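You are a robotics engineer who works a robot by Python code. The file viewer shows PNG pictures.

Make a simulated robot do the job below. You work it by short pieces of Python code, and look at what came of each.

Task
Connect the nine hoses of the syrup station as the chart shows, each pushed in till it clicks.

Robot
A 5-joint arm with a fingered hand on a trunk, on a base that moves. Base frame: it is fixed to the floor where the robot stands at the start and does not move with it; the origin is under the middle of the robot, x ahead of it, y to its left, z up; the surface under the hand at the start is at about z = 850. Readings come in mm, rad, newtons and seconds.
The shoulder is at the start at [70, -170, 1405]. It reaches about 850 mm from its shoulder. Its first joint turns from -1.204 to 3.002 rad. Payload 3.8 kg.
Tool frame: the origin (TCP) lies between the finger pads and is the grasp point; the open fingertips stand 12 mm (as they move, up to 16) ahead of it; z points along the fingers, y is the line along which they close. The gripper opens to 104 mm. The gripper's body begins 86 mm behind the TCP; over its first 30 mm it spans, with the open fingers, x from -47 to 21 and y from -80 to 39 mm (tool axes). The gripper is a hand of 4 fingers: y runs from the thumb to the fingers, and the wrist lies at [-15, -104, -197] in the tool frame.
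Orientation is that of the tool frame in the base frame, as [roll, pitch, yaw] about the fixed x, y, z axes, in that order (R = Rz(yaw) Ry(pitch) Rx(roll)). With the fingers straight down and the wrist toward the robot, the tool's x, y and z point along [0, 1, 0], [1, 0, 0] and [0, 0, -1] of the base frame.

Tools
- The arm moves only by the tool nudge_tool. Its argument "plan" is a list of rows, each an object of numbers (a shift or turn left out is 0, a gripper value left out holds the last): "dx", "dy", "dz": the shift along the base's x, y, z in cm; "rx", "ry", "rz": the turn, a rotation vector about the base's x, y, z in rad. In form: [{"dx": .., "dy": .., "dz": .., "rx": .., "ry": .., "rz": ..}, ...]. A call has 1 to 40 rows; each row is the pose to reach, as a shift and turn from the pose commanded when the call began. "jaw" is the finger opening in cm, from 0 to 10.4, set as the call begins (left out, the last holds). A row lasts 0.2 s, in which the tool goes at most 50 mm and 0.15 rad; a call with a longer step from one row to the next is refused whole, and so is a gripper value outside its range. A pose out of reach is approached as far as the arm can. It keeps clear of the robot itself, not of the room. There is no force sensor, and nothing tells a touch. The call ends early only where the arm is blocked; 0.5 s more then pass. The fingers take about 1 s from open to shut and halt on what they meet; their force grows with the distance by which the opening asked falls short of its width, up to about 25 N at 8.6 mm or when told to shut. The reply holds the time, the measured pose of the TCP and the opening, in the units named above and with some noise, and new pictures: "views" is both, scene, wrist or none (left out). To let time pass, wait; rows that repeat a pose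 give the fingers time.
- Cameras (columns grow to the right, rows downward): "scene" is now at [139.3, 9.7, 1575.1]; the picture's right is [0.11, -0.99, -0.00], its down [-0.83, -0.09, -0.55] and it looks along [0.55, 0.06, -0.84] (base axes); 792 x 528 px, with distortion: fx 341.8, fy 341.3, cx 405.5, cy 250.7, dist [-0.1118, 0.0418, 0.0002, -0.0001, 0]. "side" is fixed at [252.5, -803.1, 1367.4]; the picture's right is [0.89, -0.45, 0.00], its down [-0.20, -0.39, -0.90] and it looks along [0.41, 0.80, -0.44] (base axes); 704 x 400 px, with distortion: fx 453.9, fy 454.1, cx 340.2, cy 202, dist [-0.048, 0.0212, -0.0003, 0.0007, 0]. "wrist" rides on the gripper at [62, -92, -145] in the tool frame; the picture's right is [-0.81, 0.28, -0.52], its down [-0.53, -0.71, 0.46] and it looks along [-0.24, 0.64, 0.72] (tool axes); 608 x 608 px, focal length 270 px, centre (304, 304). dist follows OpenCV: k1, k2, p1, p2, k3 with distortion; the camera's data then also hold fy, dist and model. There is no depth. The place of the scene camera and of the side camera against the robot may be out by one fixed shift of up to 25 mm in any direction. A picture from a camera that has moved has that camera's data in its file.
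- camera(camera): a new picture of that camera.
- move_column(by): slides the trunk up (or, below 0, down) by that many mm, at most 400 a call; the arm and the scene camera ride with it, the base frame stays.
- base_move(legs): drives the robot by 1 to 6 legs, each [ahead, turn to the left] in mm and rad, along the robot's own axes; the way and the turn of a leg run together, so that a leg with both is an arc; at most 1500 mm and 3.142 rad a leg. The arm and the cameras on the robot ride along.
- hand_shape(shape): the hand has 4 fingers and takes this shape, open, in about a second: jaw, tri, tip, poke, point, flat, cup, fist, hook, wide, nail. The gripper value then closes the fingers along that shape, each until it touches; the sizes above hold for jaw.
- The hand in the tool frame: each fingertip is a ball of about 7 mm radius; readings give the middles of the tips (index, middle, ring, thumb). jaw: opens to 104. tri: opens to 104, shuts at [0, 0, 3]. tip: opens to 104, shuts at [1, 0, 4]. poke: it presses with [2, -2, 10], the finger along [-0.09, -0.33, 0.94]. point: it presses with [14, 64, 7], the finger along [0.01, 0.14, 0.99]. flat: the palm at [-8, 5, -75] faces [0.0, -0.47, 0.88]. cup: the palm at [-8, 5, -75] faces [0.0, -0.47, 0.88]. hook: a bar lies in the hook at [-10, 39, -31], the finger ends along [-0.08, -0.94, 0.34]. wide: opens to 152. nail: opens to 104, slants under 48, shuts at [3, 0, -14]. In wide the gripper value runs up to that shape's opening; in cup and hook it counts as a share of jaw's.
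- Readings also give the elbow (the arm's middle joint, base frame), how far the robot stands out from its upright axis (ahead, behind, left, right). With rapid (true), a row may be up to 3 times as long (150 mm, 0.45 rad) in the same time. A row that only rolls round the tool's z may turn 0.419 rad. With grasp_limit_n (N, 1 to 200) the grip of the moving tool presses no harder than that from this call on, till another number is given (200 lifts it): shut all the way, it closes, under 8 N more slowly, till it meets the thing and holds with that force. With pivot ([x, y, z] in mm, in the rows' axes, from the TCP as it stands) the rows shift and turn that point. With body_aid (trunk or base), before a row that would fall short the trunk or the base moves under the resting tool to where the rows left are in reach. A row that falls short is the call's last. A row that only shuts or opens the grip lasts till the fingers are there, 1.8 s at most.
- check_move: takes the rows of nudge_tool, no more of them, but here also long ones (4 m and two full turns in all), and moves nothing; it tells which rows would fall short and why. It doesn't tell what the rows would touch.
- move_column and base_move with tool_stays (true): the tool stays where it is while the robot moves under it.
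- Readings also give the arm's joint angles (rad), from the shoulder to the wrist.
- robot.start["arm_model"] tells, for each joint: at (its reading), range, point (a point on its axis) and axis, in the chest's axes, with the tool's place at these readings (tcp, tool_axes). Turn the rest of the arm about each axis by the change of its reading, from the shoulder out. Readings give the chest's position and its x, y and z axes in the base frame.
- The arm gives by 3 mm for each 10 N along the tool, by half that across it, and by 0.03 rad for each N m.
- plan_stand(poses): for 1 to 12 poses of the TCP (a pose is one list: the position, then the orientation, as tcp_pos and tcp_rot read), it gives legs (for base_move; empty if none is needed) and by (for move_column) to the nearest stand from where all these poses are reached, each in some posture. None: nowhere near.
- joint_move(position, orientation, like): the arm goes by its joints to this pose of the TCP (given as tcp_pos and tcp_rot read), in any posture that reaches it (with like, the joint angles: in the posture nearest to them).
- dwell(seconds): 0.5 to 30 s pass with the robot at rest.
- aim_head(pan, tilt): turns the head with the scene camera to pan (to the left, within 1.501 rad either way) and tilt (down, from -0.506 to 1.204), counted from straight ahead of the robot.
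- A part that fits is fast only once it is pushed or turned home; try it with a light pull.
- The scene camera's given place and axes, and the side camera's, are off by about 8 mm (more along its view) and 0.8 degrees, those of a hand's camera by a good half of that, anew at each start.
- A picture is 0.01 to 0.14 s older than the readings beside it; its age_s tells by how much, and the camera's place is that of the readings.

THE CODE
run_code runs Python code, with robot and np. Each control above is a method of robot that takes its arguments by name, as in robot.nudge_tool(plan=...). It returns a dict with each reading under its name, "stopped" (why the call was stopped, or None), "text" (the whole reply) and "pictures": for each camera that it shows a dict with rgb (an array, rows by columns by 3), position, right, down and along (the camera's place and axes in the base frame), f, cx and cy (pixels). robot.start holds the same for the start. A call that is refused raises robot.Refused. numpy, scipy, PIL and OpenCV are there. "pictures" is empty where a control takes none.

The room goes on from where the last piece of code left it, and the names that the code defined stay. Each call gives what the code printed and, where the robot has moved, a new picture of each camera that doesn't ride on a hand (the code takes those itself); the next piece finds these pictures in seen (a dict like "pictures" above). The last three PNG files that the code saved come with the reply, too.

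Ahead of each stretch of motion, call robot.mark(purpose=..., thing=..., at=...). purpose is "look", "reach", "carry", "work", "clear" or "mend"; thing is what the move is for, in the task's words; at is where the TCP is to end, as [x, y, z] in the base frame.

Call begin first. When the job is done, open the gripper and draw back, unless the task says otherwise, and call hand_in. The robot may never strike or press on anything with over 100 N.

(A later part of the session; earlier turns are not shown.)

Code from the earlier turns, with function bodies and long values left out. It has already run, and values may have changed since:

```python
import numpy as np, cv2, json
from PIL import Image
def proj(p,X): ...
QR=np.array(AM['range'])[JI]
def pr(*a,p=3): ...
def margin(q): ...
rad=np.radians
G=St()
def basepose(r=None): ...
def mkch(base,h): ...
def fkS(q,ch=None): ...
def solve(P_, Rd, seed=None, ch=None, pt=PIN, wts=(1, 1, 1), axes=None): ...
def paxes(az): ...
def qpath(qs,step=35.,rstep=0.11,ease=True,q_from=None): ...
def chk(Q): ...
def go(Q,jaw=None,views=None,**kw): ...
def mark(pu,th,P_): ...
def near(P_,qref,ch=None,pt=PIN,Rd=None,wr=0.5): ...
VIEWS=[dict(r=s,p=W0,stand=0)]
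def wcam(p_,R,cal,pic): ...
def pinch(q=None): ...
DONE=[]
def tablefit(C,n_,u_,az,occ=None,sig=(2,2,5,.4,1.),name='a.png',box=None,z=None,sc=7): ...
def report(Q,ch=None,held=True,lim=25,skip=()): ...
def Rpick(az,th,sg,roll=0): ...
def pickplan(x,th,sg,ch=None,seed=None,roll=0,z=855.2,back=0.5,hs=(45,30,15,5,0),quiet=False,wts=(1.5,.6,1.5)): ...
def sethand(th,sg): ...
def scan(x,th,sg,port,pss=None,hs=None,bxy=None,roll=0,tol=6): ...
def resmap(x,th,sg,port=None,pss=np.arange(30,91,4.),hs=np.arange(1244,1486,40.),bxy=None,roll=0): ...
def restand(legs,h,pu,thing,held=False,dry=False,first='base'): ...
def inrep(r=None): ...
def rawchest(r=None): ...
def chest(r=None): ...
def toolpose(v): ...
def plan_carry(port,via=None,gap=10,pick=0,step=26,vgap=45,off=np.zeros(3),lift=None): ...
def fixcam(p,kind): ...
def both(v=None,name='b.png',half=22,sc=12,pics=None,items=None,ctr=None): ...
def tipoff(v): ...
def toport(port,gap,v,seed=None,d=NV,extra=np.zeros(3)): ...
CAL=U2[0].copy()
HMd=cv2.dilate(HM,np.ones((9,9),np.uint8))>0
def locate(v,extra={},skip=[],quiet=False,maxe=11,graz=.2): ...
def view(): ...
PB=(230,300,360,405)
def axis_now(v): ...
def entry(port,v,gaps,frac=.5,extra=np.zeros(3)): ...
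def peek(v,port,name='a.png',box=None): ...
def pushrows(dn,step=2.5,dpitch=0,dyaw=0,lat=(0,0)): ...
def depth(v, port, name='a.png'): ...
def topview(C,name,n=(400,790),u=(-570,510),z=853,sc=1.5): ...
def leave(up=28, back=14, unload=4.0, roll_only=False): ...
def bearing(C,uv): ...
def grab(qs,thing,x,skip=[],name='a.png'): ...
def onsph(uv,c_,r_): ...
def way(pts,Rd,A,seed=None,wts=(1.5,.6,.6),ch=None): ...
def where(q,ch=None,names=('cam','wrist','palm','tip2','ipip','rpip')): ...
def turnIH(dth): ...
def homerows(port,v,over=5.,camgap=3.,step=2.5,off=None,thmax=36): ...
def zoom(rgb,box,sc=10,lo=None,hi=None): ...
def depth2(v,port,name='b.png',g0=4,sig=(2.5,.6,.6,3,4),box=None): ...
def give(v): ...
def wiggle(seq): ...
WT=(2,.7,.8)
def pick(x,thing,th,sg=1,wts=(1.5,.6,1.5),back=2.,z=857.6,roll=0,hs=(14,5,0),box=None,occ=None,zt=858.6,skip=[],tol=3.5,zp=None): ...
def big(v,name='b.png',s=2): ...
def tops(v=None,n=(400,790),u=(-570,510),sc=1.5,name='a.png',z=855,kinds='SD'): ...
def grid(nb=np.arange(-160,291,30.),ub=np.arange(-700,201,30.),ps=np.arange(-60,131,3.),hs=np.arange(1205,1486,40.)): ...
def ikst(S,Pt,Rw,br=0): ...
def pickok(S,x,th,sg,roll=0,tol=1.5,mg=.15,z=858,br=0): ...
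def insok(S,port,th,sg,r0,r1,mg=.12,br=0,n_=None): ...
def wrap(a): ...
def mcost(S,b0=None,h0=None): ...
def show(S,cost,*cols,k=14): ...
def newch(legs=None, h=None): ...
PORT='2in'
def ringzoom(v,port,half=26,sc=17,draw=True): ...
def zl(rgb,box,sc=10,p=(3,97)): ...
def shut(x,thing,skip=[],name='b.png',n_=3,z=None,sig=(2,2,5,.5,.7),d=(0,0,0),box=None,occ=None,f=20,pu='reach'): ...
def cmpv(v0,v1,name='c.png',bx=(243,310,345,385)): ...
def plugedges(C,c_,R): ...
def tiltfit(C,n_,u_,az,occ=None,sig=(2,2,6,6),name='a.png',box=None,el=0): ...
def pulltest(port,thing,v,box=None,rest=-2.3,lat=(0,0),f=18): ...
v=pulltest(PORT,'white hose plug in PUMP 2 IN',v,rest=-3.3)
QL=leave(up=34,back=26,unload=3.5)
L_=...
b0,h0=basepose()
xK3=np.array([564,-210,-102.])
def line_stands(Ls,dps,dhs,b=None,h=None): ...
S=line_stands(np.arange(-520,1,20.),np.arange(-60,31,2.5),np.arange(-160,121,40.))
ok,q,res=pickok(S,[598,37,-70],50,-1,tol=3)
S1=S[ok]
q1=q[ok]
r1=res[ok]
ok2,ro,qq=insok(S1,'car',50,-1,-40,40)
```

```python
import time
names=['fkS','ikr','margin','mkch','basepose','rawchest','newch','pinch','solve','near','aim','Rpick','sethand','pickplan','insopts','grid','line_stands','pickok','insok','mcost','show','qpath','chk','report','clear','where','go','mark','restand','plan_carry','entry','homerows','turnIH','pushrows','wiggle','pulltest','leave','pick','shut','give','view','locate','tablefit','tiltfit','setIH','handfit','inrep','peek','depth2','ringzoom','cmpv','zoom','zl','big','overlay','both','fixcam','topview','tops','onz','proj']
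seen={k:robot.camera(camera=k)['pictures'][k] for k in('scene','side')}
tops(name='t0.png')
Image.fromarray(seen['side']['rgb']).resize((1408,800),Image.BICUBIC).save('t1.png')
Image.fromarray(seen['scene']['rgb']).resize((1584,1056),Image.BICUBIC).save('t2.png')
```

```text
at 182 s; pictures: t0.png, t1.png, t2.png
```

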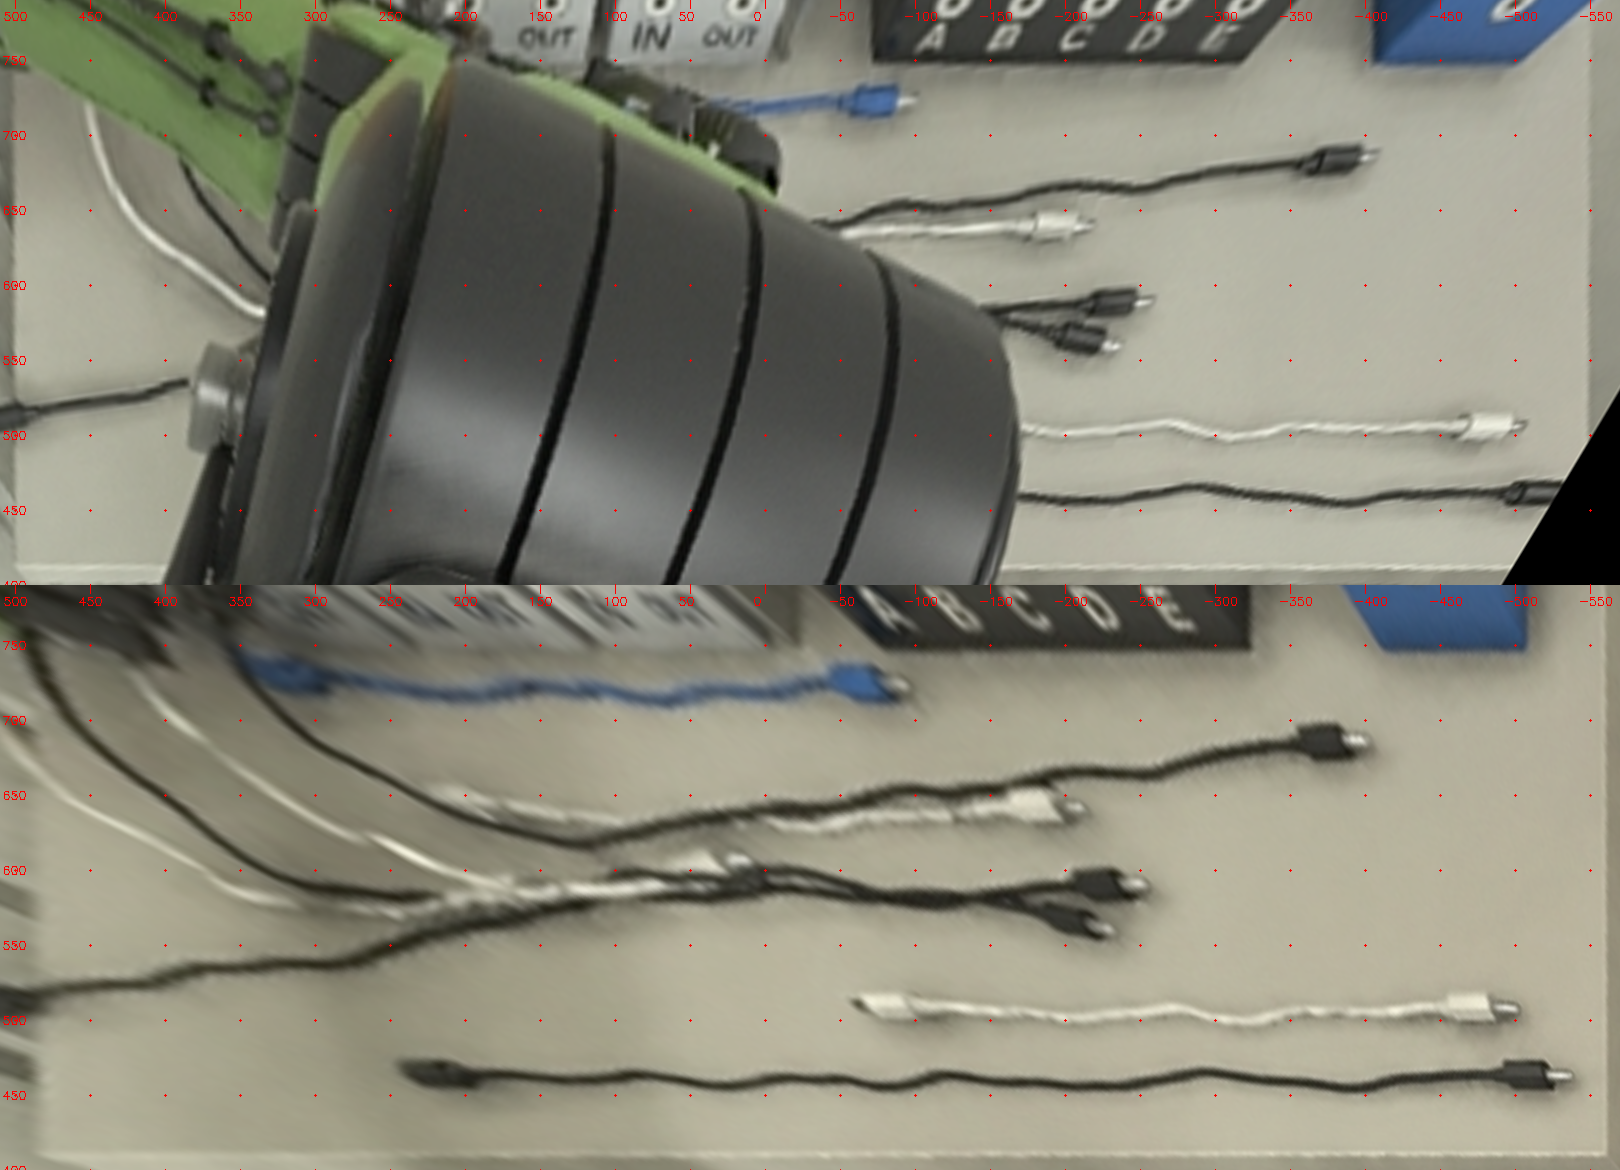

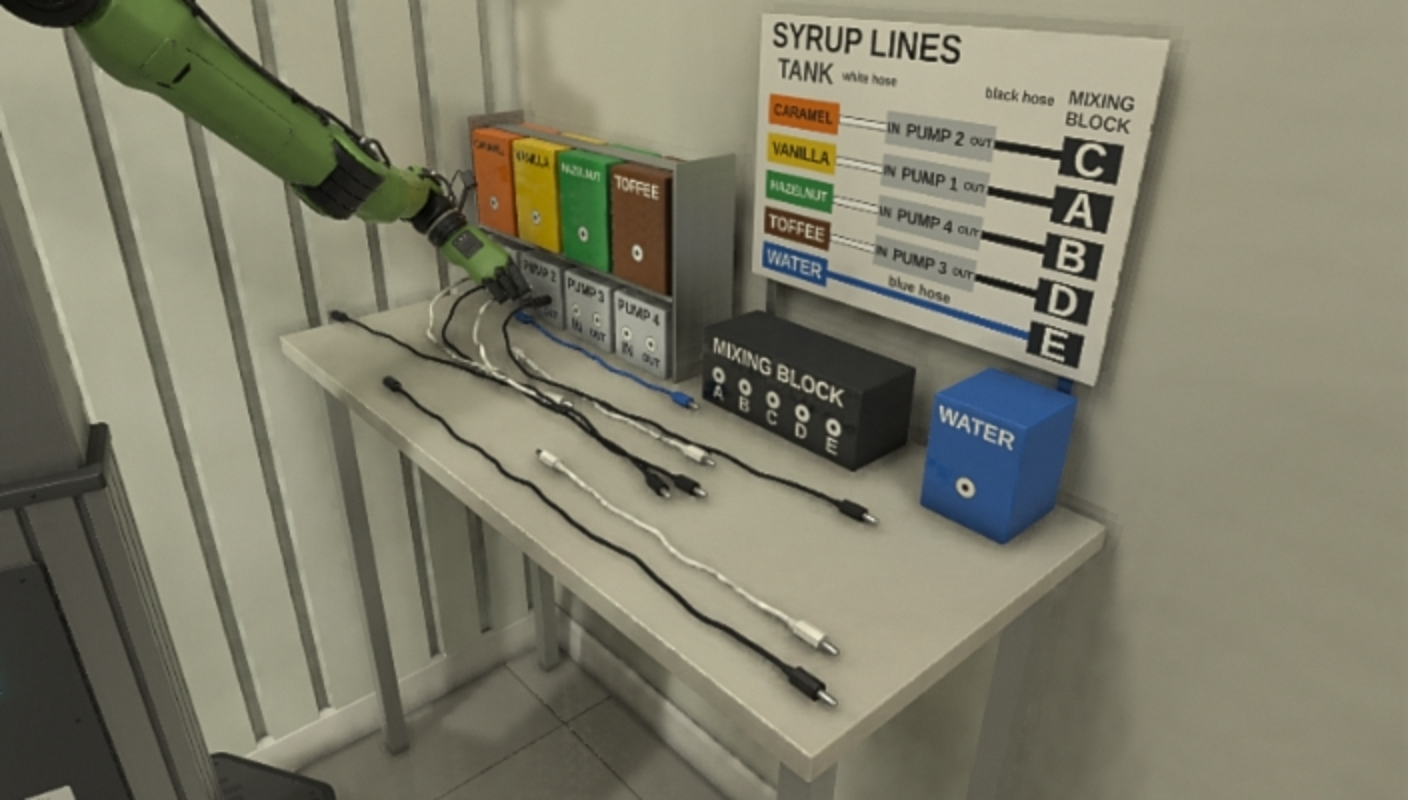

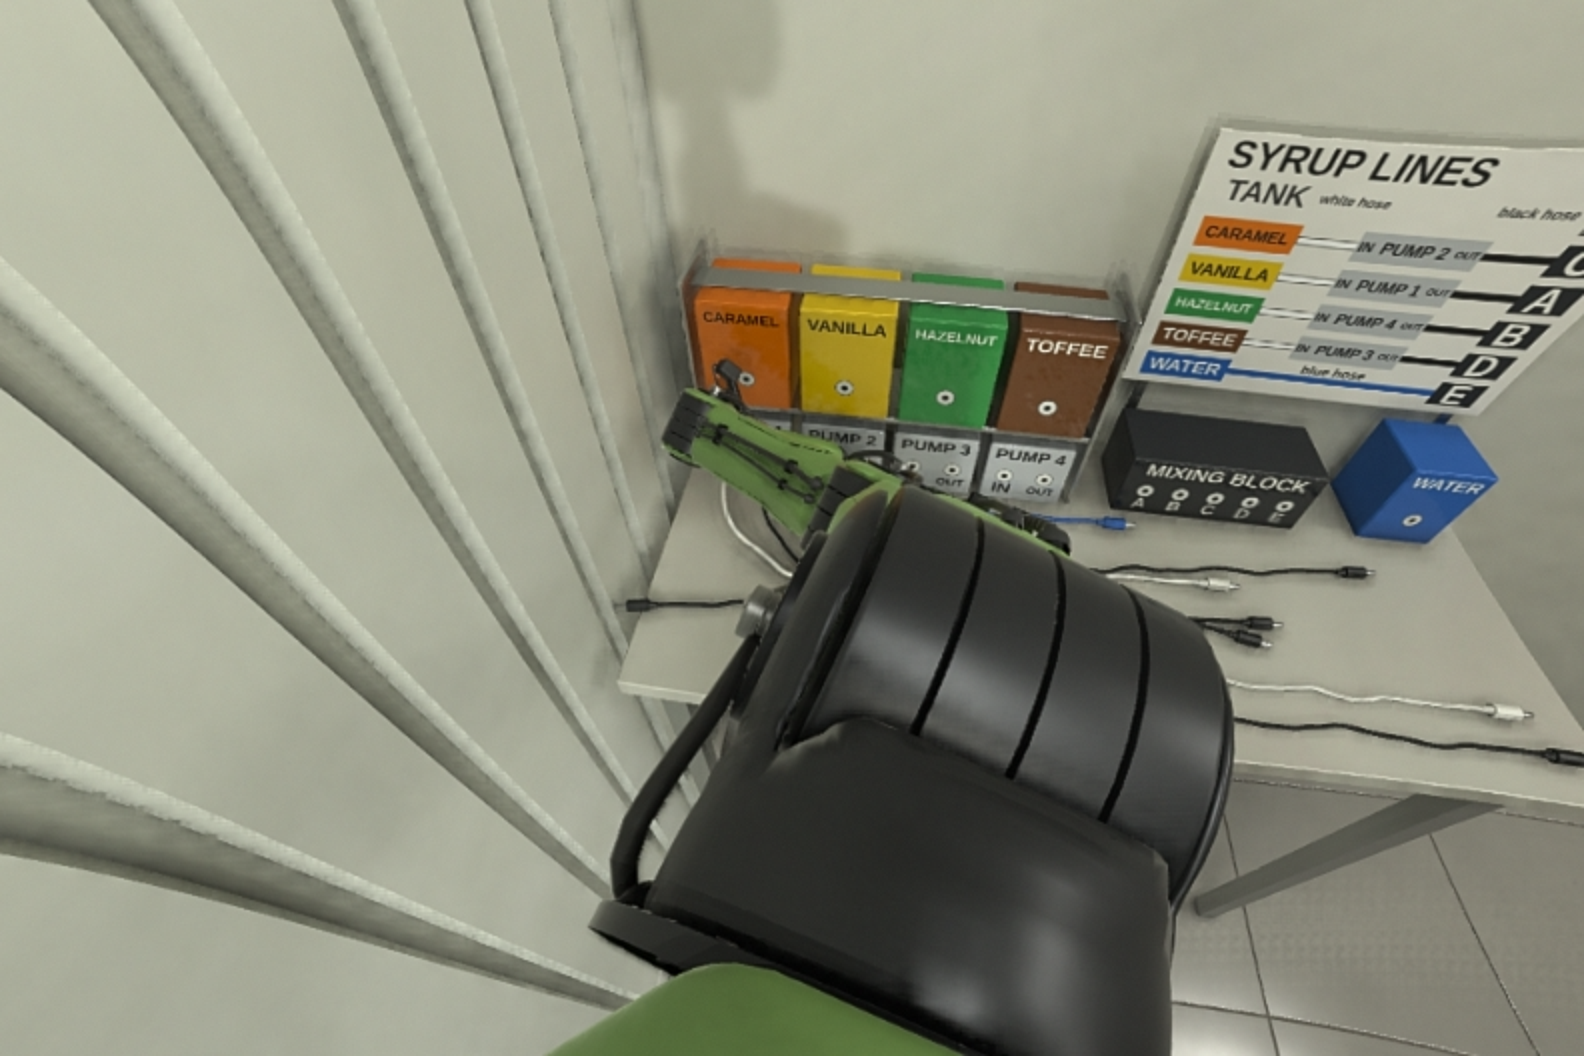

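```python
pr(G.q,G.th,G.sg,np.array(QL),p=2)
b,h=basepose();chN=mkch(b,1404.4)
xK=np.array([564,-210,-105.])
for th in (40,45,50,55):
    for hh in (1364.4,1404.4):
        q,e,d=solve(np.array([xK[0],xK[1],858.]),Rpick(xK[2],th,-1),np.array([-0.98,0.7,0.98,-0.95,1.71]),mkch(b,hh),axes=paxes(rad(xK[2])),wts=WT);pr(th,hh,q,e.round(1),round(d,2),margin(q),p=2)
print(QR)
qs=pickplan(xK,50,-1,ch=chN,seed=np.array([-0.98,0.7,0.98,-0.95,1.71]),z=858,hs=(70,30,0),wts=WT)
for q in qs: where(q,chN,('cam','wrist','palm','tip2','ipip','rpip','mpip'))
def camat(q,ch):
    p_,R=fkS(q,ch);return wcam(p_,R,CAL,VIEWS[-1]['p'])
for t in (.3,.4,.5,.6,.7):
    qm=QL[-1]*(1-t)+qs[0]*t;C=camat(qm,chN);pr(t,fkS(qm,chN)[0].round(),C['position'].round(),proj(C,[[598,37,858],[585,185,858],[564,-210,858]]).round().tolist(),p=0)
```

```text
[ 0.26  0.76  0.88 -1.67  2.81] 32.5 1 [[ 0.27  0.76  0.86 -1.66  2.8 ]
 [ 0.27  0.76  0.86 -1.66  2.8 ]
 [ 0.27  0.76  0.86 -1.66  2.8 ]
 [ 0.26  0.76  0.89 -1.69  2.8 ]
 [ 0.23  0.77  0.97 -1.76  2.81]
 [ 0.18  0.78  1.1  -1.88  2.84]]
40 1364.4 [-1.13  0.77  1.18 -1.08  1.78] [ 2.1 12.8  4.2] 0.86 0.02000000000000024
40 1404.4 [-1.08  0.73  1.03 -0.81  1.9 ] [ 0.2 -0.3  1.3] 0.03 0.0737392713486622
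45 1364.4 [-1.13  0.77  1.18 -1.08  1.77] [1.5 8.4 4.6] 0.58 0.02000000000000024
45 1404.4 [-1.03  0.72  1.01 -0.89  1.81] [ 0.2 -0.   1.7] 0.04 0.1219976430914409
50 1364.4 [-1.13  0.77  1.18 -1.08  1.76] [1.  3.8 4.9] 0.3 0.02000000000000024
50 1404.4 [-0.97  0.71  0.97 -0.96  1.71] [0.2 0.3 1.4] 0.03 0.18077164122663658
55 1364.4 [-1.11  0.76  1.16 -1.11  1.72] [0.6 0.9 4.9] 0.12 0.040694438969235414
55 1404.4 [-0.91  0.69  0.91 -1.03  1.62] [0.1 0.2 0.4] 0.01 0.24592229590402404
[[-1.15  2.97]
 [-0.4   2.57]
 [ 0.03  2.51]
 [-2.01  2.01]
 [-3.    3.  ]]
pick q [-0.97  0.71  0.97 -0.96  1.71] err roll,pitch,yaw [0.2 0.3 1.4] 0.03
{'cam': [491.0, -45.0, 916.0], 'wrist': [472.0, -38.0, 1006.0], 'palm': [549.0, -123.0, 982.0], 'tip2': [531.0, -201.0, 924.0], 'ipip': [611.0, -186.0, 946.0], 'rpip': [590.0, -208.0, 972.0], 'mpip': [596.0, -204.0, 954.0]}
{'cam': [492.0, -46.0, 914.0], 'wrist': [473.0, -59.0, 1003.0], 'palm': [549.0, -137.0, 961.0], 'tip2': [531.0, -200.0, 886.0], 'ipip': [611.0, -192.0, 911.0], 'rpip': [589.0, -218.0, 932.0], 'mpip': [595.0, -210.0, 915.0]}
{'cam': [500.0, -44.0, 886.0], 'wrist': [481.0, -56.0, 976.0], 'palm': [554.0, -137.0, 931.0], 'tip2': [531.0, -199.0, 857.0], 'ipip': [612.0, -194.0, 880.0], 'rpip': [590.0, -220.0, 901.0], 'mpip': [596.0, -212.0, 885.0]}
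0.3 [677. 173. 877.] [661. 311. 979.] [[407.0, 353.0], [416.0, 485.0], [430.0, 303.0]]
0.4 [663. 119. 863.] [644. 267. 949.] [[393.0, 384.0], [381.0, 582.0], [425.0, 338.0]]
0.5 [648.  62. 855.] [624. 219. 924.] [[366.0, 408.0], [247.0, 836.0], [411.0, 372.0]]
0.6 [632.   4. 854.] [603. 166. 906.] [[318.0, 416.0], [1022.0, -445.0], [387.0, 400.0]]
0.7 [615. -54. 860.] [579. 111. 896.] [[230.0, 378.0], [551.0, 354.0], [354.0, 419.0]]
at 182 s; pictures: none, as the robot has not moved
```

```python
qs=pickplan(xK,50,-1,ch=chN,seed=np.array([-0.97,0.71,0.97,-0.96,1.71]),z=858.5,hs=(60,30,0),wts=WT,roll=-4)
where(qs[-1],chN,('cam','itip','ttip','tip2'))
qs=pickplan(xK,50,-1,ch=chN,seed=np.array([-0.97,0.71,0.97,-0.96,1.71]),z=858.5,hs=(60,30,0),wts=WT,roll=4)
where(qs[-1],chN,('cam','itip','ttip','tip2'))
T_=np.array([[598,37,858],[590,110,858],[582,170,858],[575,230,858]])
for t,P_ in ((.35,(640,160,985)),(.45,(630,110,985)),(.5,(620,80,980)),(.55,(615,50,980)),(.6,(610,20,975))):
    qm=near(np.array(P_,float),QL[-1]*(1-t)+qs[0]*t,chN);C=camat(qm,chN);uv=proj(C,T_).round().astype(int)
    pr(t,qm,C['position'].round(),uv.tolist(),[int(HMd[min(607,max(0,b_)),min(607,max(0,a_))]) for a_,b_ in uv],p=2)
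Image.fromarray(VIEWS[-1]['C']['rgb']).save('t3.png')
```

```text
pick q [-1.01  0.72  1.   -0.91  1.67] err roll,pitch,yaw [0.7 0.3 4.6] 0.11
{'cam': [492.0, -48.0, 893.0], 'itip': [577.0, -212.0, 859.0], 'ttip': [552.0, -207.0, 859.0], 'tip2': [530.0, -201.0, 859.0]}
pick q [-0.94  0.7   0.95 -1.01  1.76] err roll,pitch,yaw [-0.2 -0.4 -1.6] 0.04
{'cam': [507.0, -40.0, 882.0], 'itip': [577.0, -213.0, 860.0], 'ttip': [552.0, -206.0, 857.0], 'tip2': [532.0, -197.0, 855.0]}
0.35 [-0.63  0.97  1.7  -1.97  2.61] [ 585.  296. 1048.] [[351, 454], [327, 509], [292, 591], [219, 758]] [1, 0, 0, 0]
0.45 [-0.76  0.99  1.71 -1.97  2.51] [ 574.  254. 1026.] [[289, 498], [236, 569], [139, 705], [-210, 1184]] [0, 0, 0, 0]
0.5 [-0.82  0.97  1.7  -1.97  2.44] [ 567.  228. 1010.] [[244, 503], [163, 584], [-23, 779], [-1895, 2704]] [0, 0, 0, 0]
0.55 [-0.86  0.96  1.67 -1.97  2.38] [565. 201. 997.] [[190, 516], [55, 625], [-450, 1043], [1727, -743]] [0, 0, 0, 0]
0.6 [-0.86  0.93  1.6  -1.97  2.29] [569. 174. 980.] [[132, 520], [-116, 687], [-17312, 12560], [825, 43]] [0, 0, 0, 0]
at 182 s; pictures: t3.png
```

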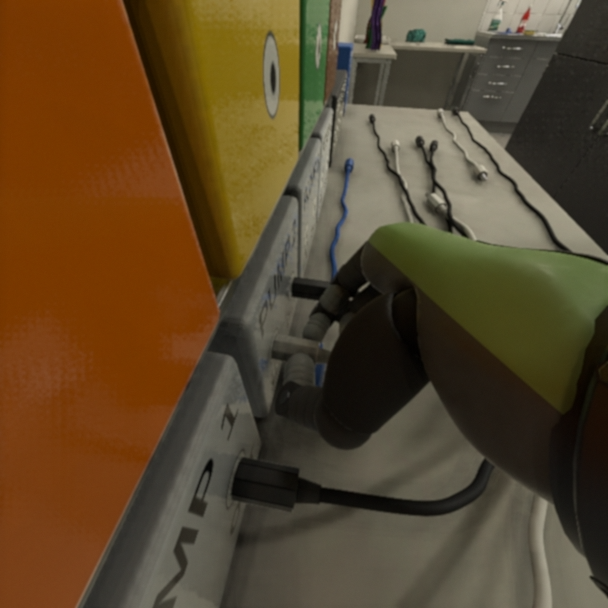

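```python
qs=pickplan(xK,52,-1,ch=chN,seed=np.array([-0.97,0.71,0.97,-0.96,1.71]),z=858.5,hs=(60,30,0),wts=WT,roll=-3)
QL=np.array(QL);Q=np.vstack([QL[:3],qpath(list(QL[3:]),step=14,q_from=QL[2])]);report(Q[3:],held=False,skip=['2in'])
mark('clear','white hose at P2 IN',fkS(Q[-1])[0]);r=go(Q,jaw=2.3,grasp_limit_n=200)
restand(None,1404.4,'reach','black hose (twisted round the white one), right plug');G.ch=mkch(b,1404.4);print(rawchest()[0])
pr(pinch(G.q))
qm=near(np.array([640,170,955.]),G.q*.68+qs[0]*.32);C=camat(qm,G.ch);pr(qm,C['position'].round(),proj(C,T_).round().tolist(),p=2)
Q=qpath([qm],step=35);print(len(Q),chk(Q));report(Q,held=False)
```

```text
pick q [-0.97  0.71  0.97 -0.96  1.64] err roll,pitch,yaw [0.5 0.7 3.4] 0.08
clear rack/tip2:8@0 rack/cam:10@0 2out/idip:10@0 2out/imid:10@0 rack/ttip:11@0 2out/mpip:12@0 rack/itip:13@0 2out/rpip:16@0 rack/idip:18@0 1out/tip2:18@0 2out/ipip:19@0 rack/imid:23@0 | margin 0.13
t 184.8 stop None pinch [701.  318.8 932. ] err [-3.1  0.3  2.7] [-0.26  0.09  0.1 ] gap 23.9 dq [-0.006  0.001  0.017 -0.014 -0.002] base [ 12.1 177. ] 76.84 1364.4
restand clear {'rack': (33, 'tip2'), 'left': (26, 'wrist'), '2out': (36, 'idip'), '1out': (34, 'tip2'), '2in': (24, 'ttip')} end [ 12.09 176.98] 76.8
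t 185.9 stop None pinch [700.  321.3 970.2] err [-4.1  2.9 40.9] [-0.21  0.2   0.25] gap 23.9 dq [-0.008 -0.001  0.021 -0.015 -0.   ] base [ 12.1 177. ] 76.84 1364.4
[  11.1   178.37 1403.9 ]
[704.147 318.462 969.296]
[-0.45  0.87  1.54 -1.97  2.53] [ 608.  310. 1025.] [[351.0, 409.0], [337.0, 456.0], [319.0, 525.0], [280.0, 660.0]]
9 every row is in reach
clear  | margin 0.04
at 186 s; pictures: scene, side
```

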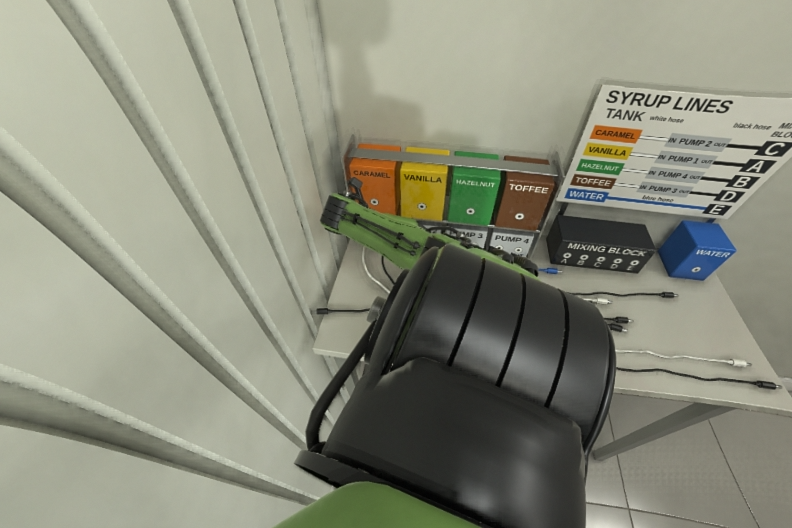

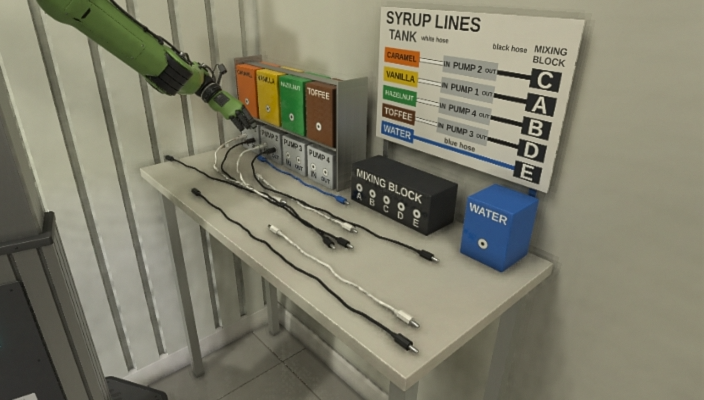

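```python
v=locate(view());big(v,'u1.png')
for P_ in ((650,130,960),(660,120,950),(640,100,950),(660,80,950)):
  for t in (.35,.45):
    qm=near(np.array(P_,float),G.q*(1-t)+qs[0]*t);C=camat(qm,G.ch);uv=proj(C,T_).round().astype(int)
    pr(P_,t,qm,C['position'].round(),uv.tolist(),[int(HMd[min(607,max(0,b_)),min(607,max(0,a_))]) for a_,b_ in uv],p=2)
```

```text
rings ['van', 'haz'] maxres 0.05 d [ 0.5 -0.4  0.   2.6  0.1 -1.7] pinch [700.2 320.1 969.8] off [-4.   1.6  0.5]
(650, 130, 960) 0.35 [-0.5   0.89  1.47 -1.97  2.49] [ 622.  278. 1013.] [[335, 452], [319, 520], [296, 638], [225, 971]] [1, 0, 0, 0]
(650, 130, 960) 0.45 [-0.49  0.9   1.46 -1.97  2.3 ] [ 622.  282. 1003.] [[313, 463], [288, 528], [248, 645], [121, 1000]] [1, 0, 0, 0]
(660, 120, 950) 0.35 [-0.43  0.87  1.34 -1.94  2.46] [ 644.  271. 1001.] [[340, 452], [334, 527], [327, 666], [297, 1116]] [1, 0, 0, 0]
(660, 120, 950) 0.45 [-0.47  0.89  1.39 -1.91  2.29] [635. 272. 993.] [[324, 468], [304, 542], [269, 683], [137, 1196]] [1, 0, 0, 0]
(640, 100, 950) 0.35 [-0.53  0.87  1.43 -1.97  2.51] [620. 252. 996.] [[316, 457], [297, 539], [263, 707], [93, 1490]] [1, 0, 0, 0]
(640, 100, 950) 0.45 [-0.54  0.88  1.44 -1.96  2.33] [616. 254. 987.] [[296, 465], [264, 542], [202, 708], [-149, 1609]] [1, 0, 0, 0]
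(660, 80, 950) 0.35 [-0.5   0.88  1.31 -1.91  2.49] [644. 234. 991.] [[332, 490], [325, 608], [314, 904], [40, 7160]] [0, 0, 0, 0]
(660, 80, 950) 0.45 [-0.55  0.9   1.35 -1.88  2.33] [636. 235. 983.] [[308, 504], [279, 620], [206, 938], [8810, -35586]] [0, 0, 0, 0]
at 186 s; pictures: u1.png
```

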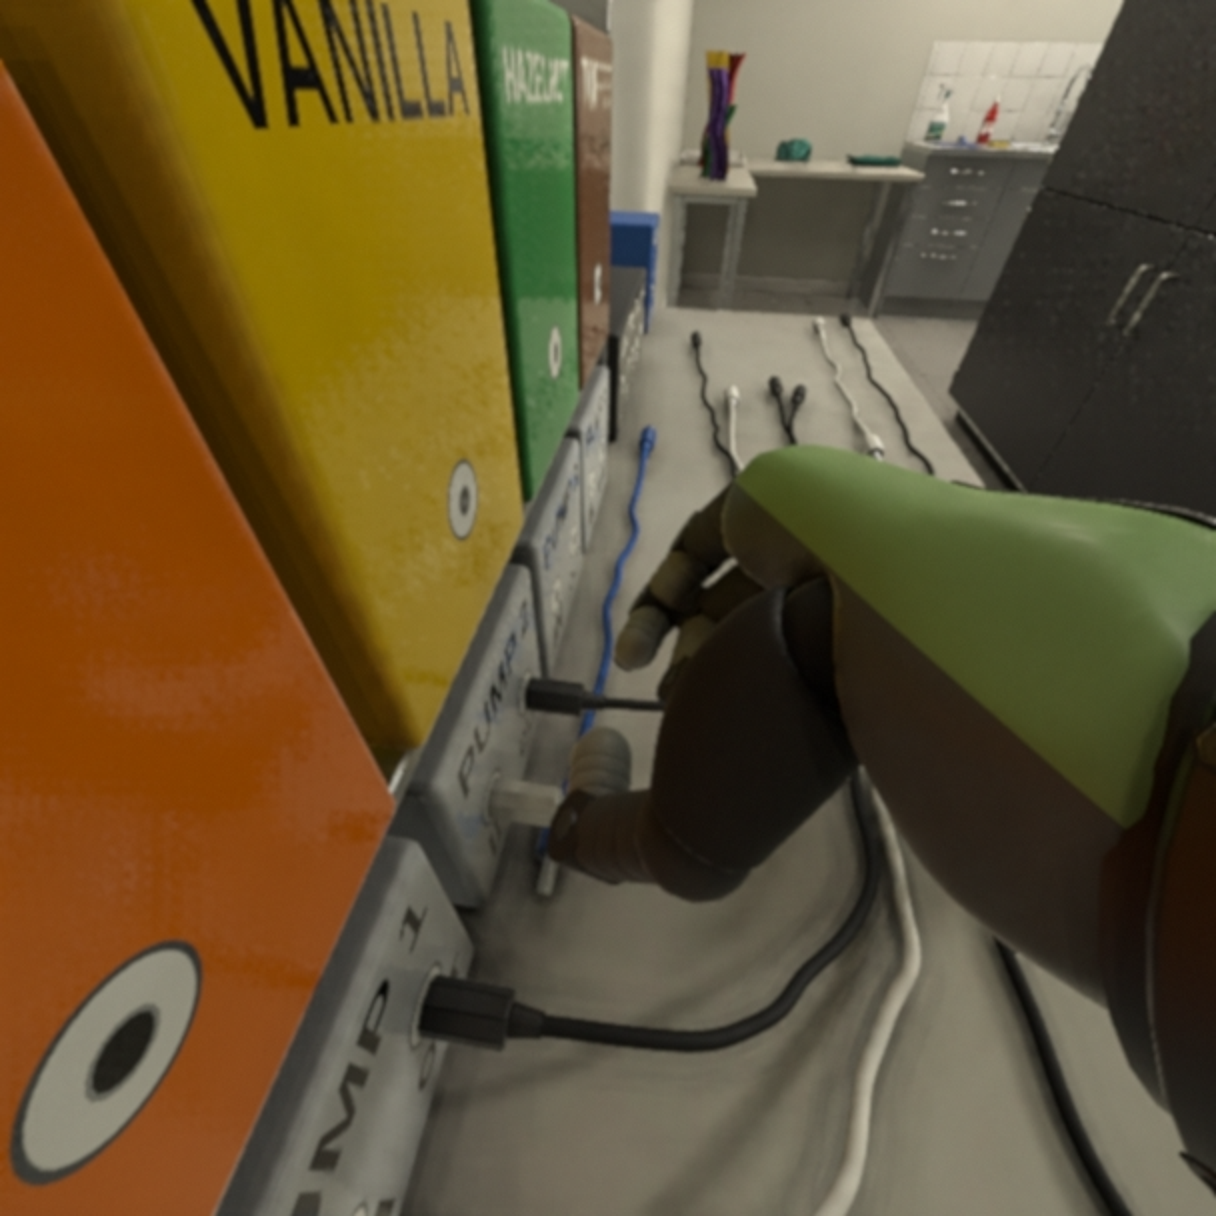

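```python
qm=near(np.array([625,135,968.]),G.q*.52+qs[0]*.48);C=camat(qm,G.ch);uv=proj(C,T_).round().astype(int);pr(qm,C['position'].round(),uv.tolist(),p=2)
Q=qpath([qm],step=38,rstep=.13);print(len(Q),chk(Q));report(Q,held=False)
mark('reach','black hose (twisted round the white one), right plug',fkS(qs[-1])[0]);r=go(Q,jaw=2.5,views='wrist');v=locate(view());big(v,'u2.png')
Image.fromarray(topview(v['C'],None,n=(520,700),u=(-60,260),z=855,sc=4.5)).save('u3.png')
```

```text
[-0.64  0.94  1.67 -1.97  2.32] [ 576.  281. 1013.] [[295, 457], [252, 503], [185, 581], [8, 781]]
11 every row is in reach
clear  | margin 0.04
t 188.5 stop None pinch [620.  135.4 970.3] err [-4.9  0.4  2.3] [ 0.03 -0.07  0.46] gap 25.7 dq [-0.012  0.003  0.023 -0.012  0.008] base [ 12.1 177. ] 76.84 1404.4
rings ['3in', '3out', 'haz', '4in', '4out', 'tof'] maxres 0.05 d [ 0.4  0.2 -0.7 -0.5 -0.8 -1.3] pinch [620.5 135.7 969.9] off [-4.5  0.7  1.9]
at 189 s; pictures: scene, side, u2.png, u3.png
```

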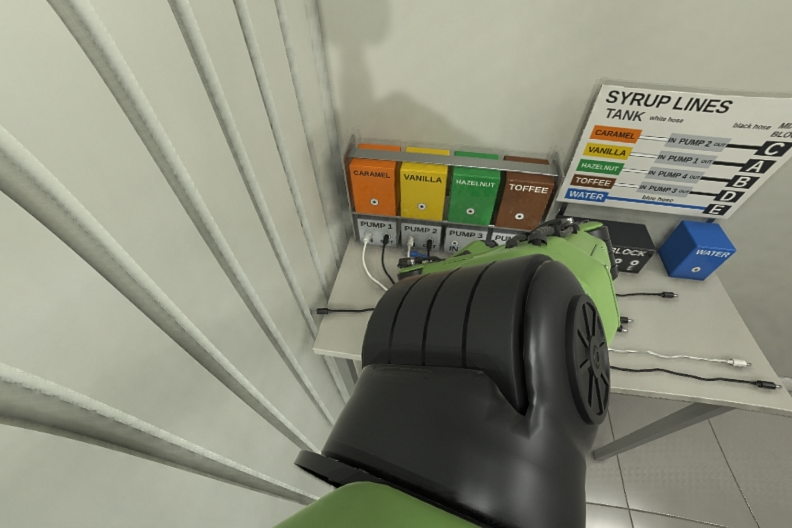

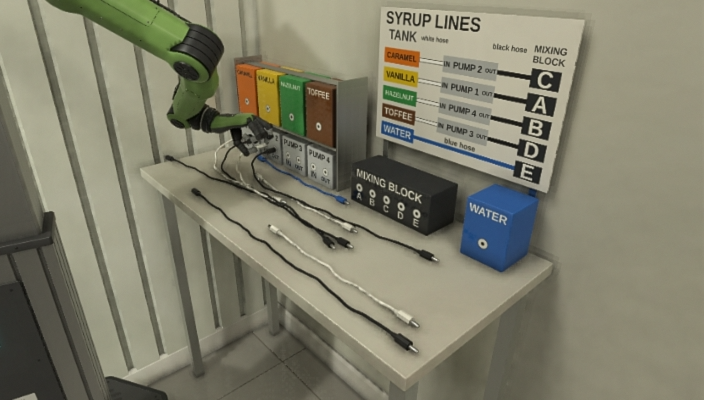

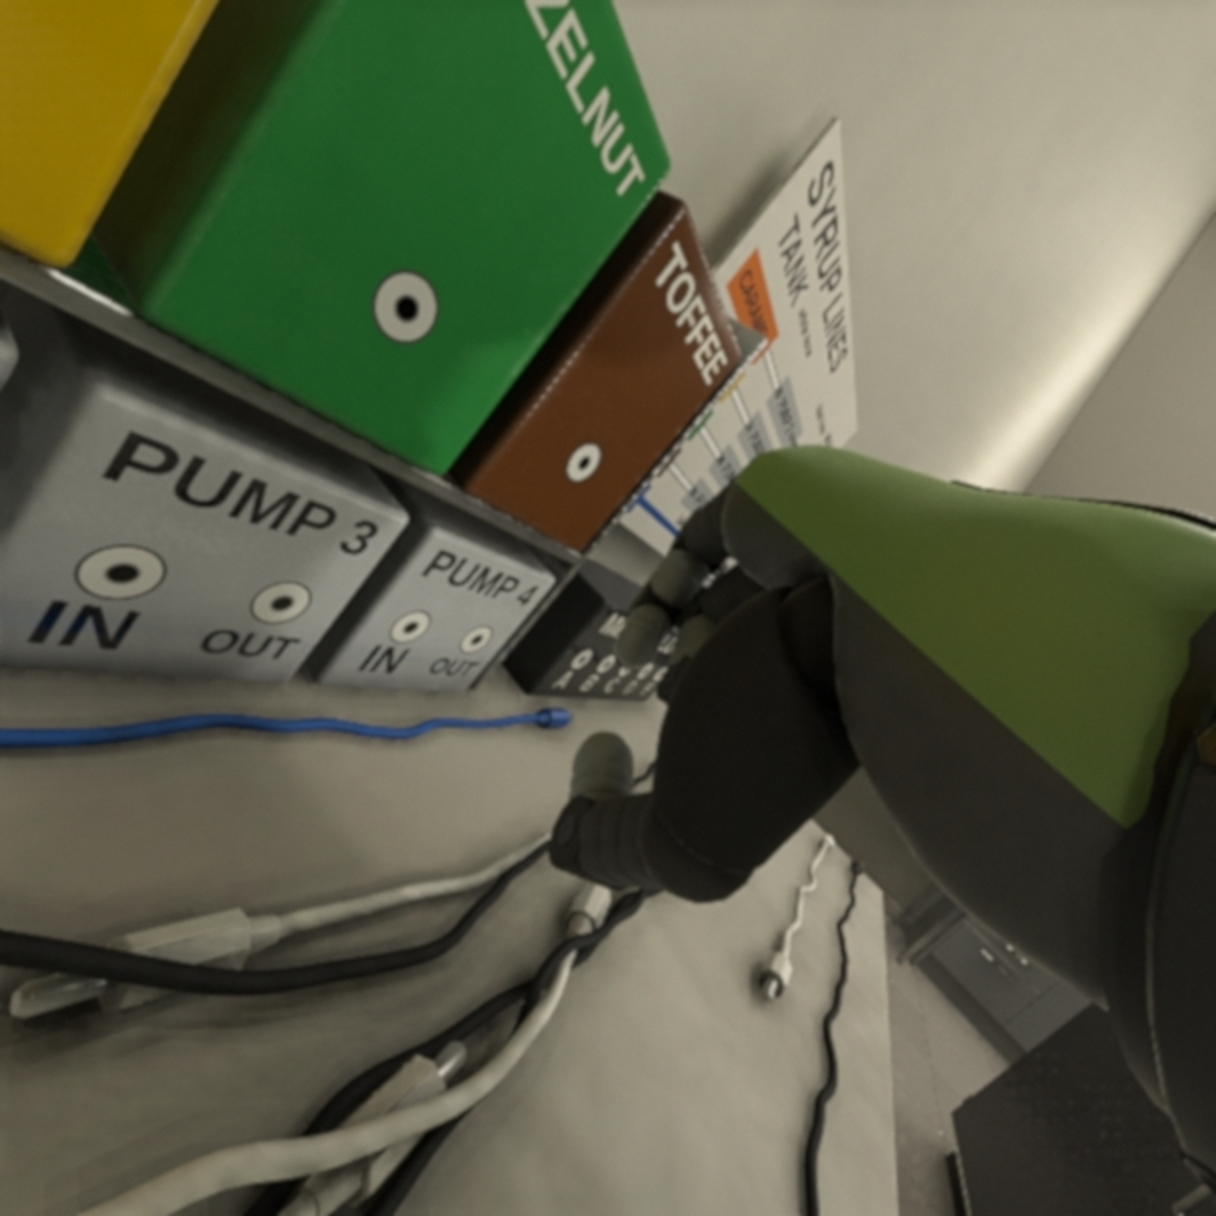

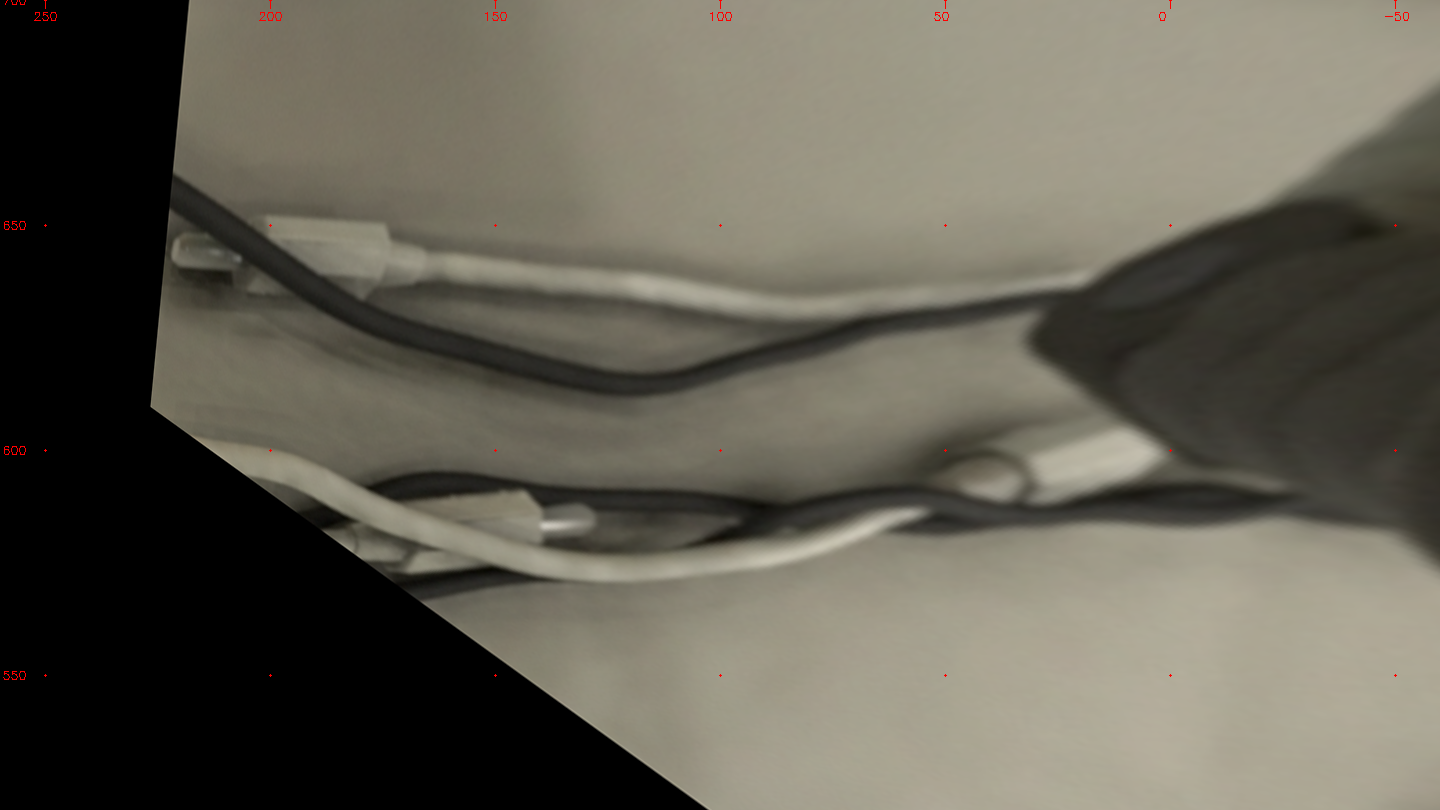

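```python
Image.fromarray(zl(v['C']['rgb'],(190,425,340,575),8,(0.5,80))).save('u4.png')
Image.fromarray(zl(VIEWS[-2]['C']['rgb'],(360,175,440,235),16,(0.5,80))).save('u5.png')
Image.fromarray(zl(VIEWS[-3]['C']['rgb'],(400,125,490,240),10,(0.5,80))).save('u6.png')
```

```text
at 189 s; pictures: u4.png, u5.png, u6.png
```

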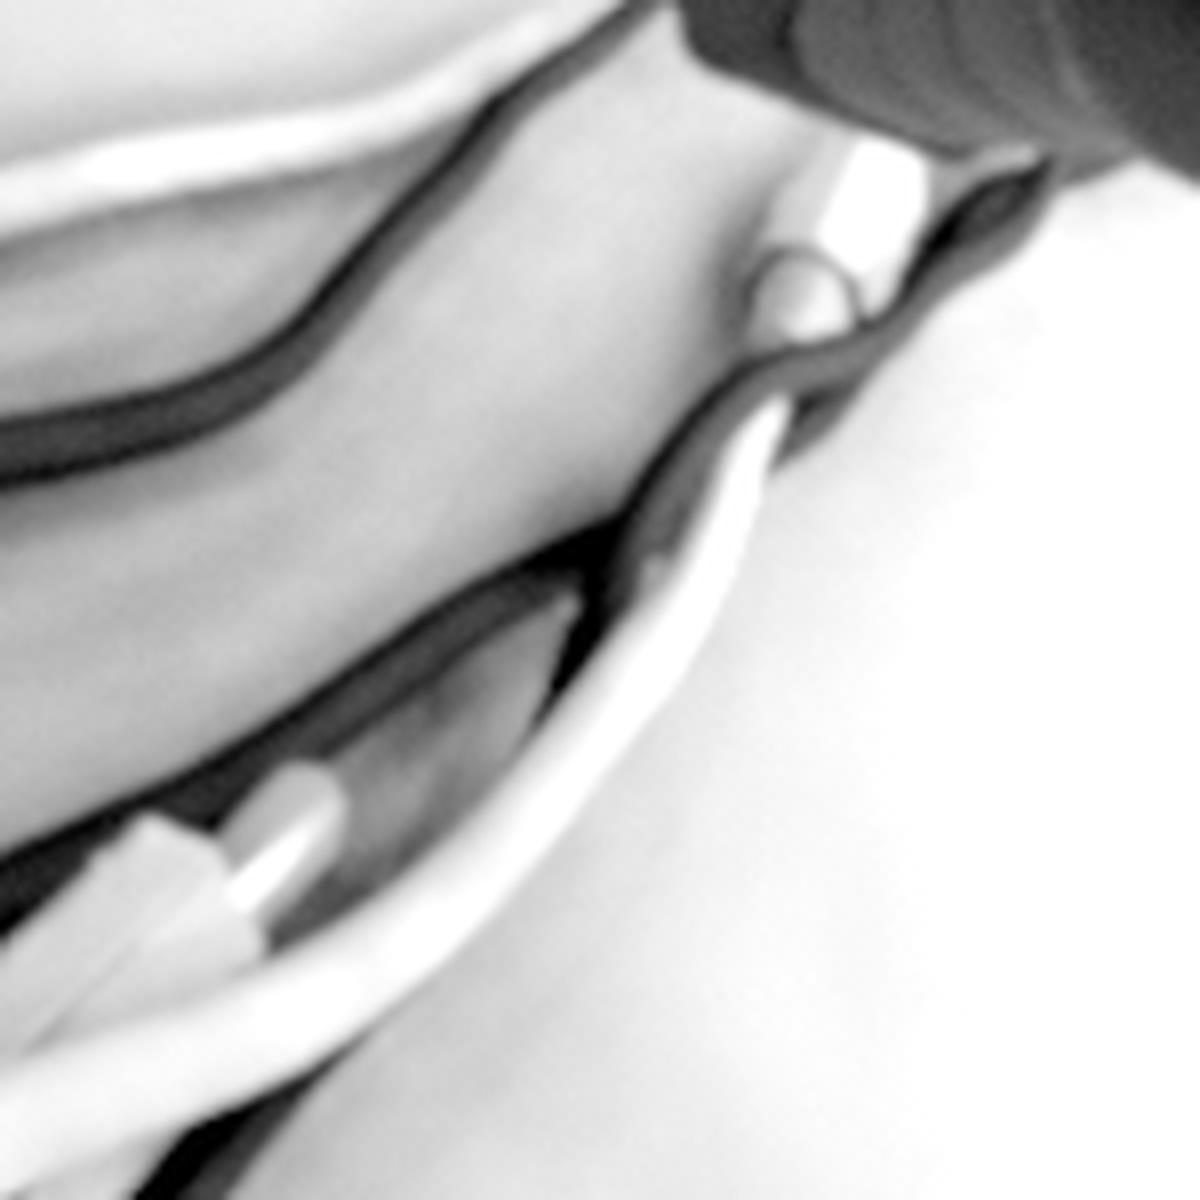

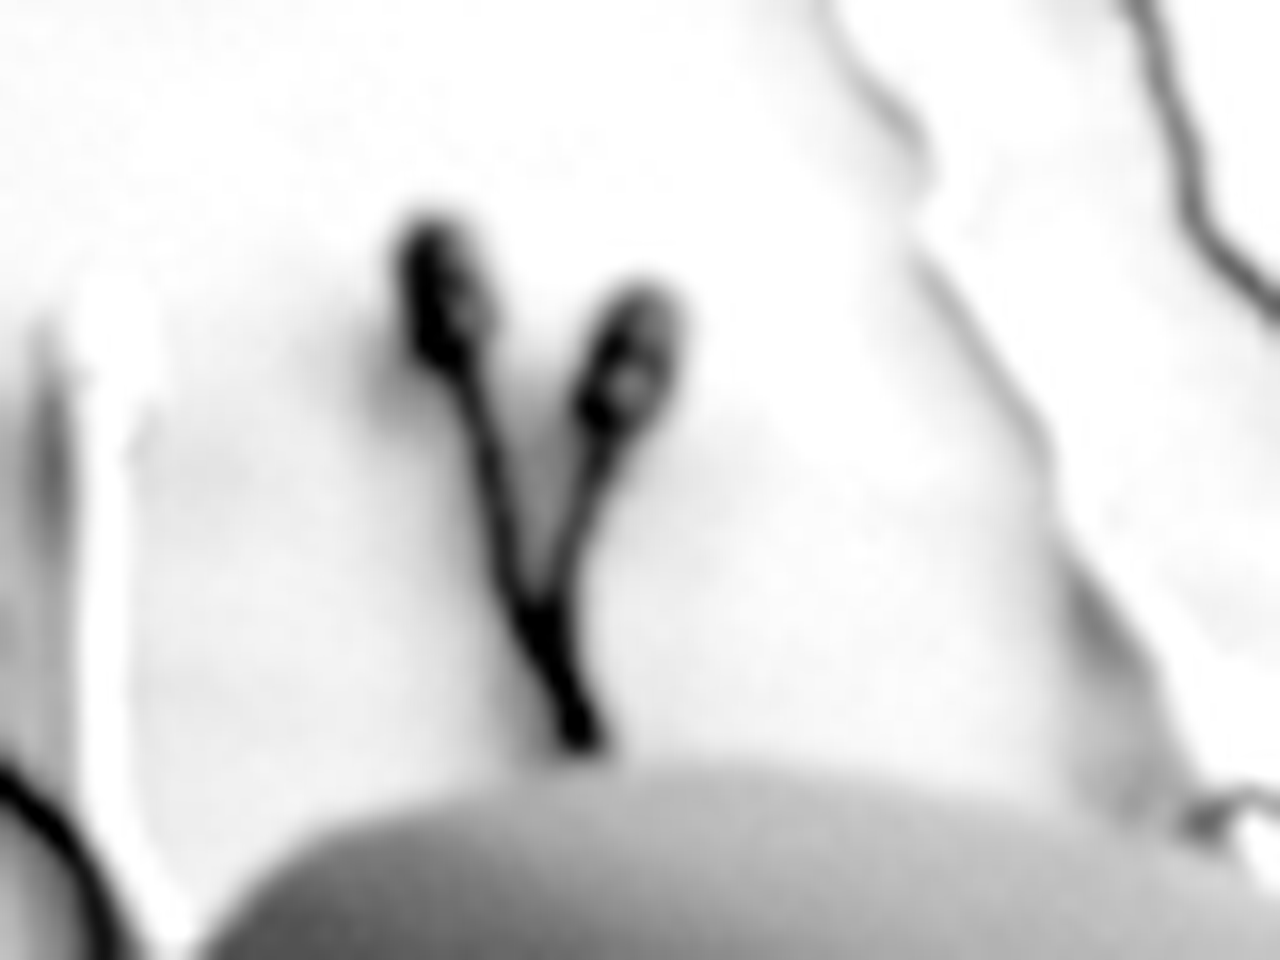

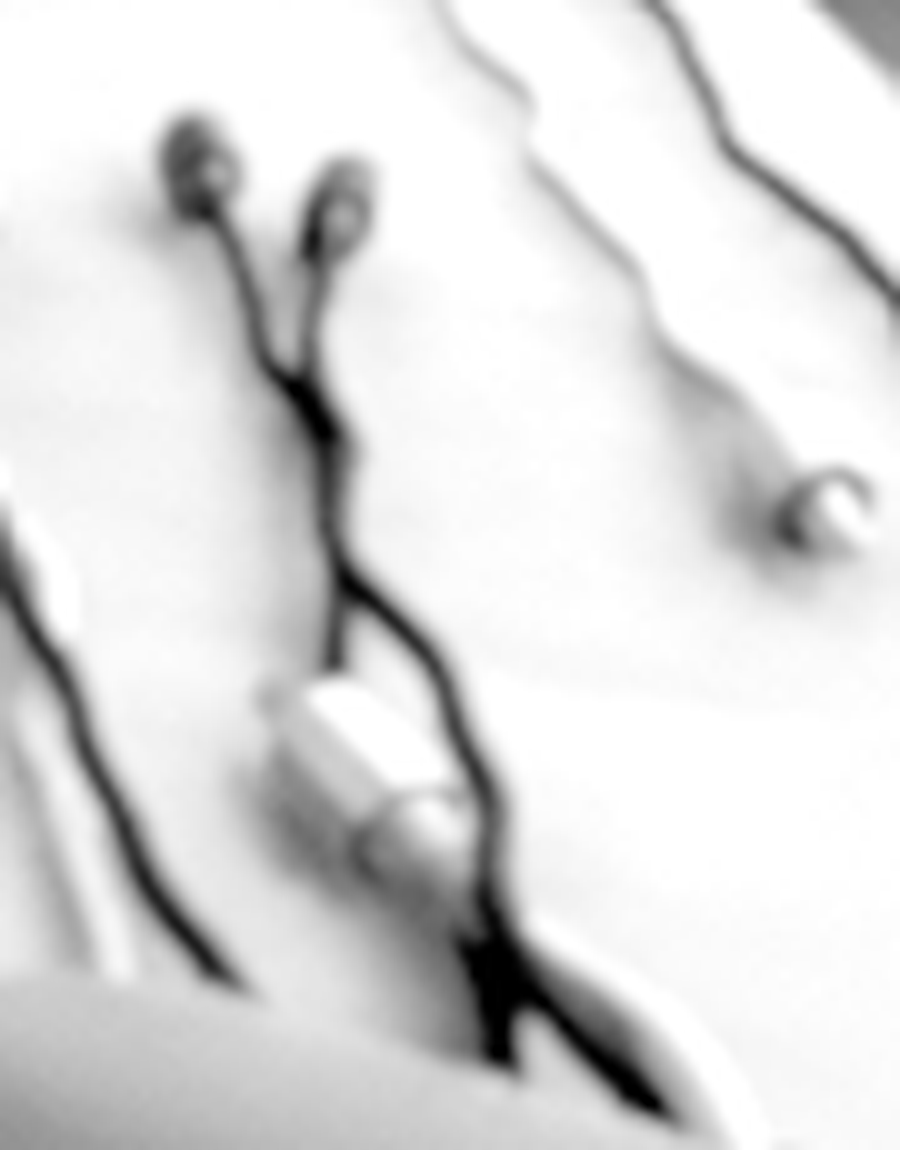

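```python
qv=near(np.array([592,-60,950.]),G.q*.4+qs[0]*.6)
Q=qpath([qv,qs[0]],step=42,rstep=.13);print(len(Q),chk(Q));report(Q,held=False)
r=go(Q,views='wrist');v=locate(view());big(v,'u7.png')
uv=proj(v['C'],[[564,-210,858]])[0].round().astype(int);print(uv)
bx=(uv[0]-55,uv[1]-55,uv[0]+55,uv[1]+55)
x,g=tablefit(v['C'],564,-210,-105,None,sig=(4,4,8,.5,2),box=bx,name='u8.png')
```

```text
12 every row is in reach
clear  | margin 0.02
t 192.0 stop None pinch [ 560.2 -206.3  919. ] err [-3.9  3.3  0.8] [0.06 0.32 0.38] gap 25.7 dq [-0.016  0.004  0.029 -0.013  0.007] base [ 12.1 177. ] 76.84 1404.4
rings ['B', 'C', 'D', 'E'] maxres 0.03 d [-0.5 -1.   0.7 -0.3 -0.6 -1.1] pinch [ 560.2 -206.7  920. ] off [-4.   2.9  1.8]
[210 327]
table fit [ 562.6 -207.6 -102.9  858.9   -0.2    0.4] 305.1
at 192 s; pictures: scene, side, u7.png, u8.png
```

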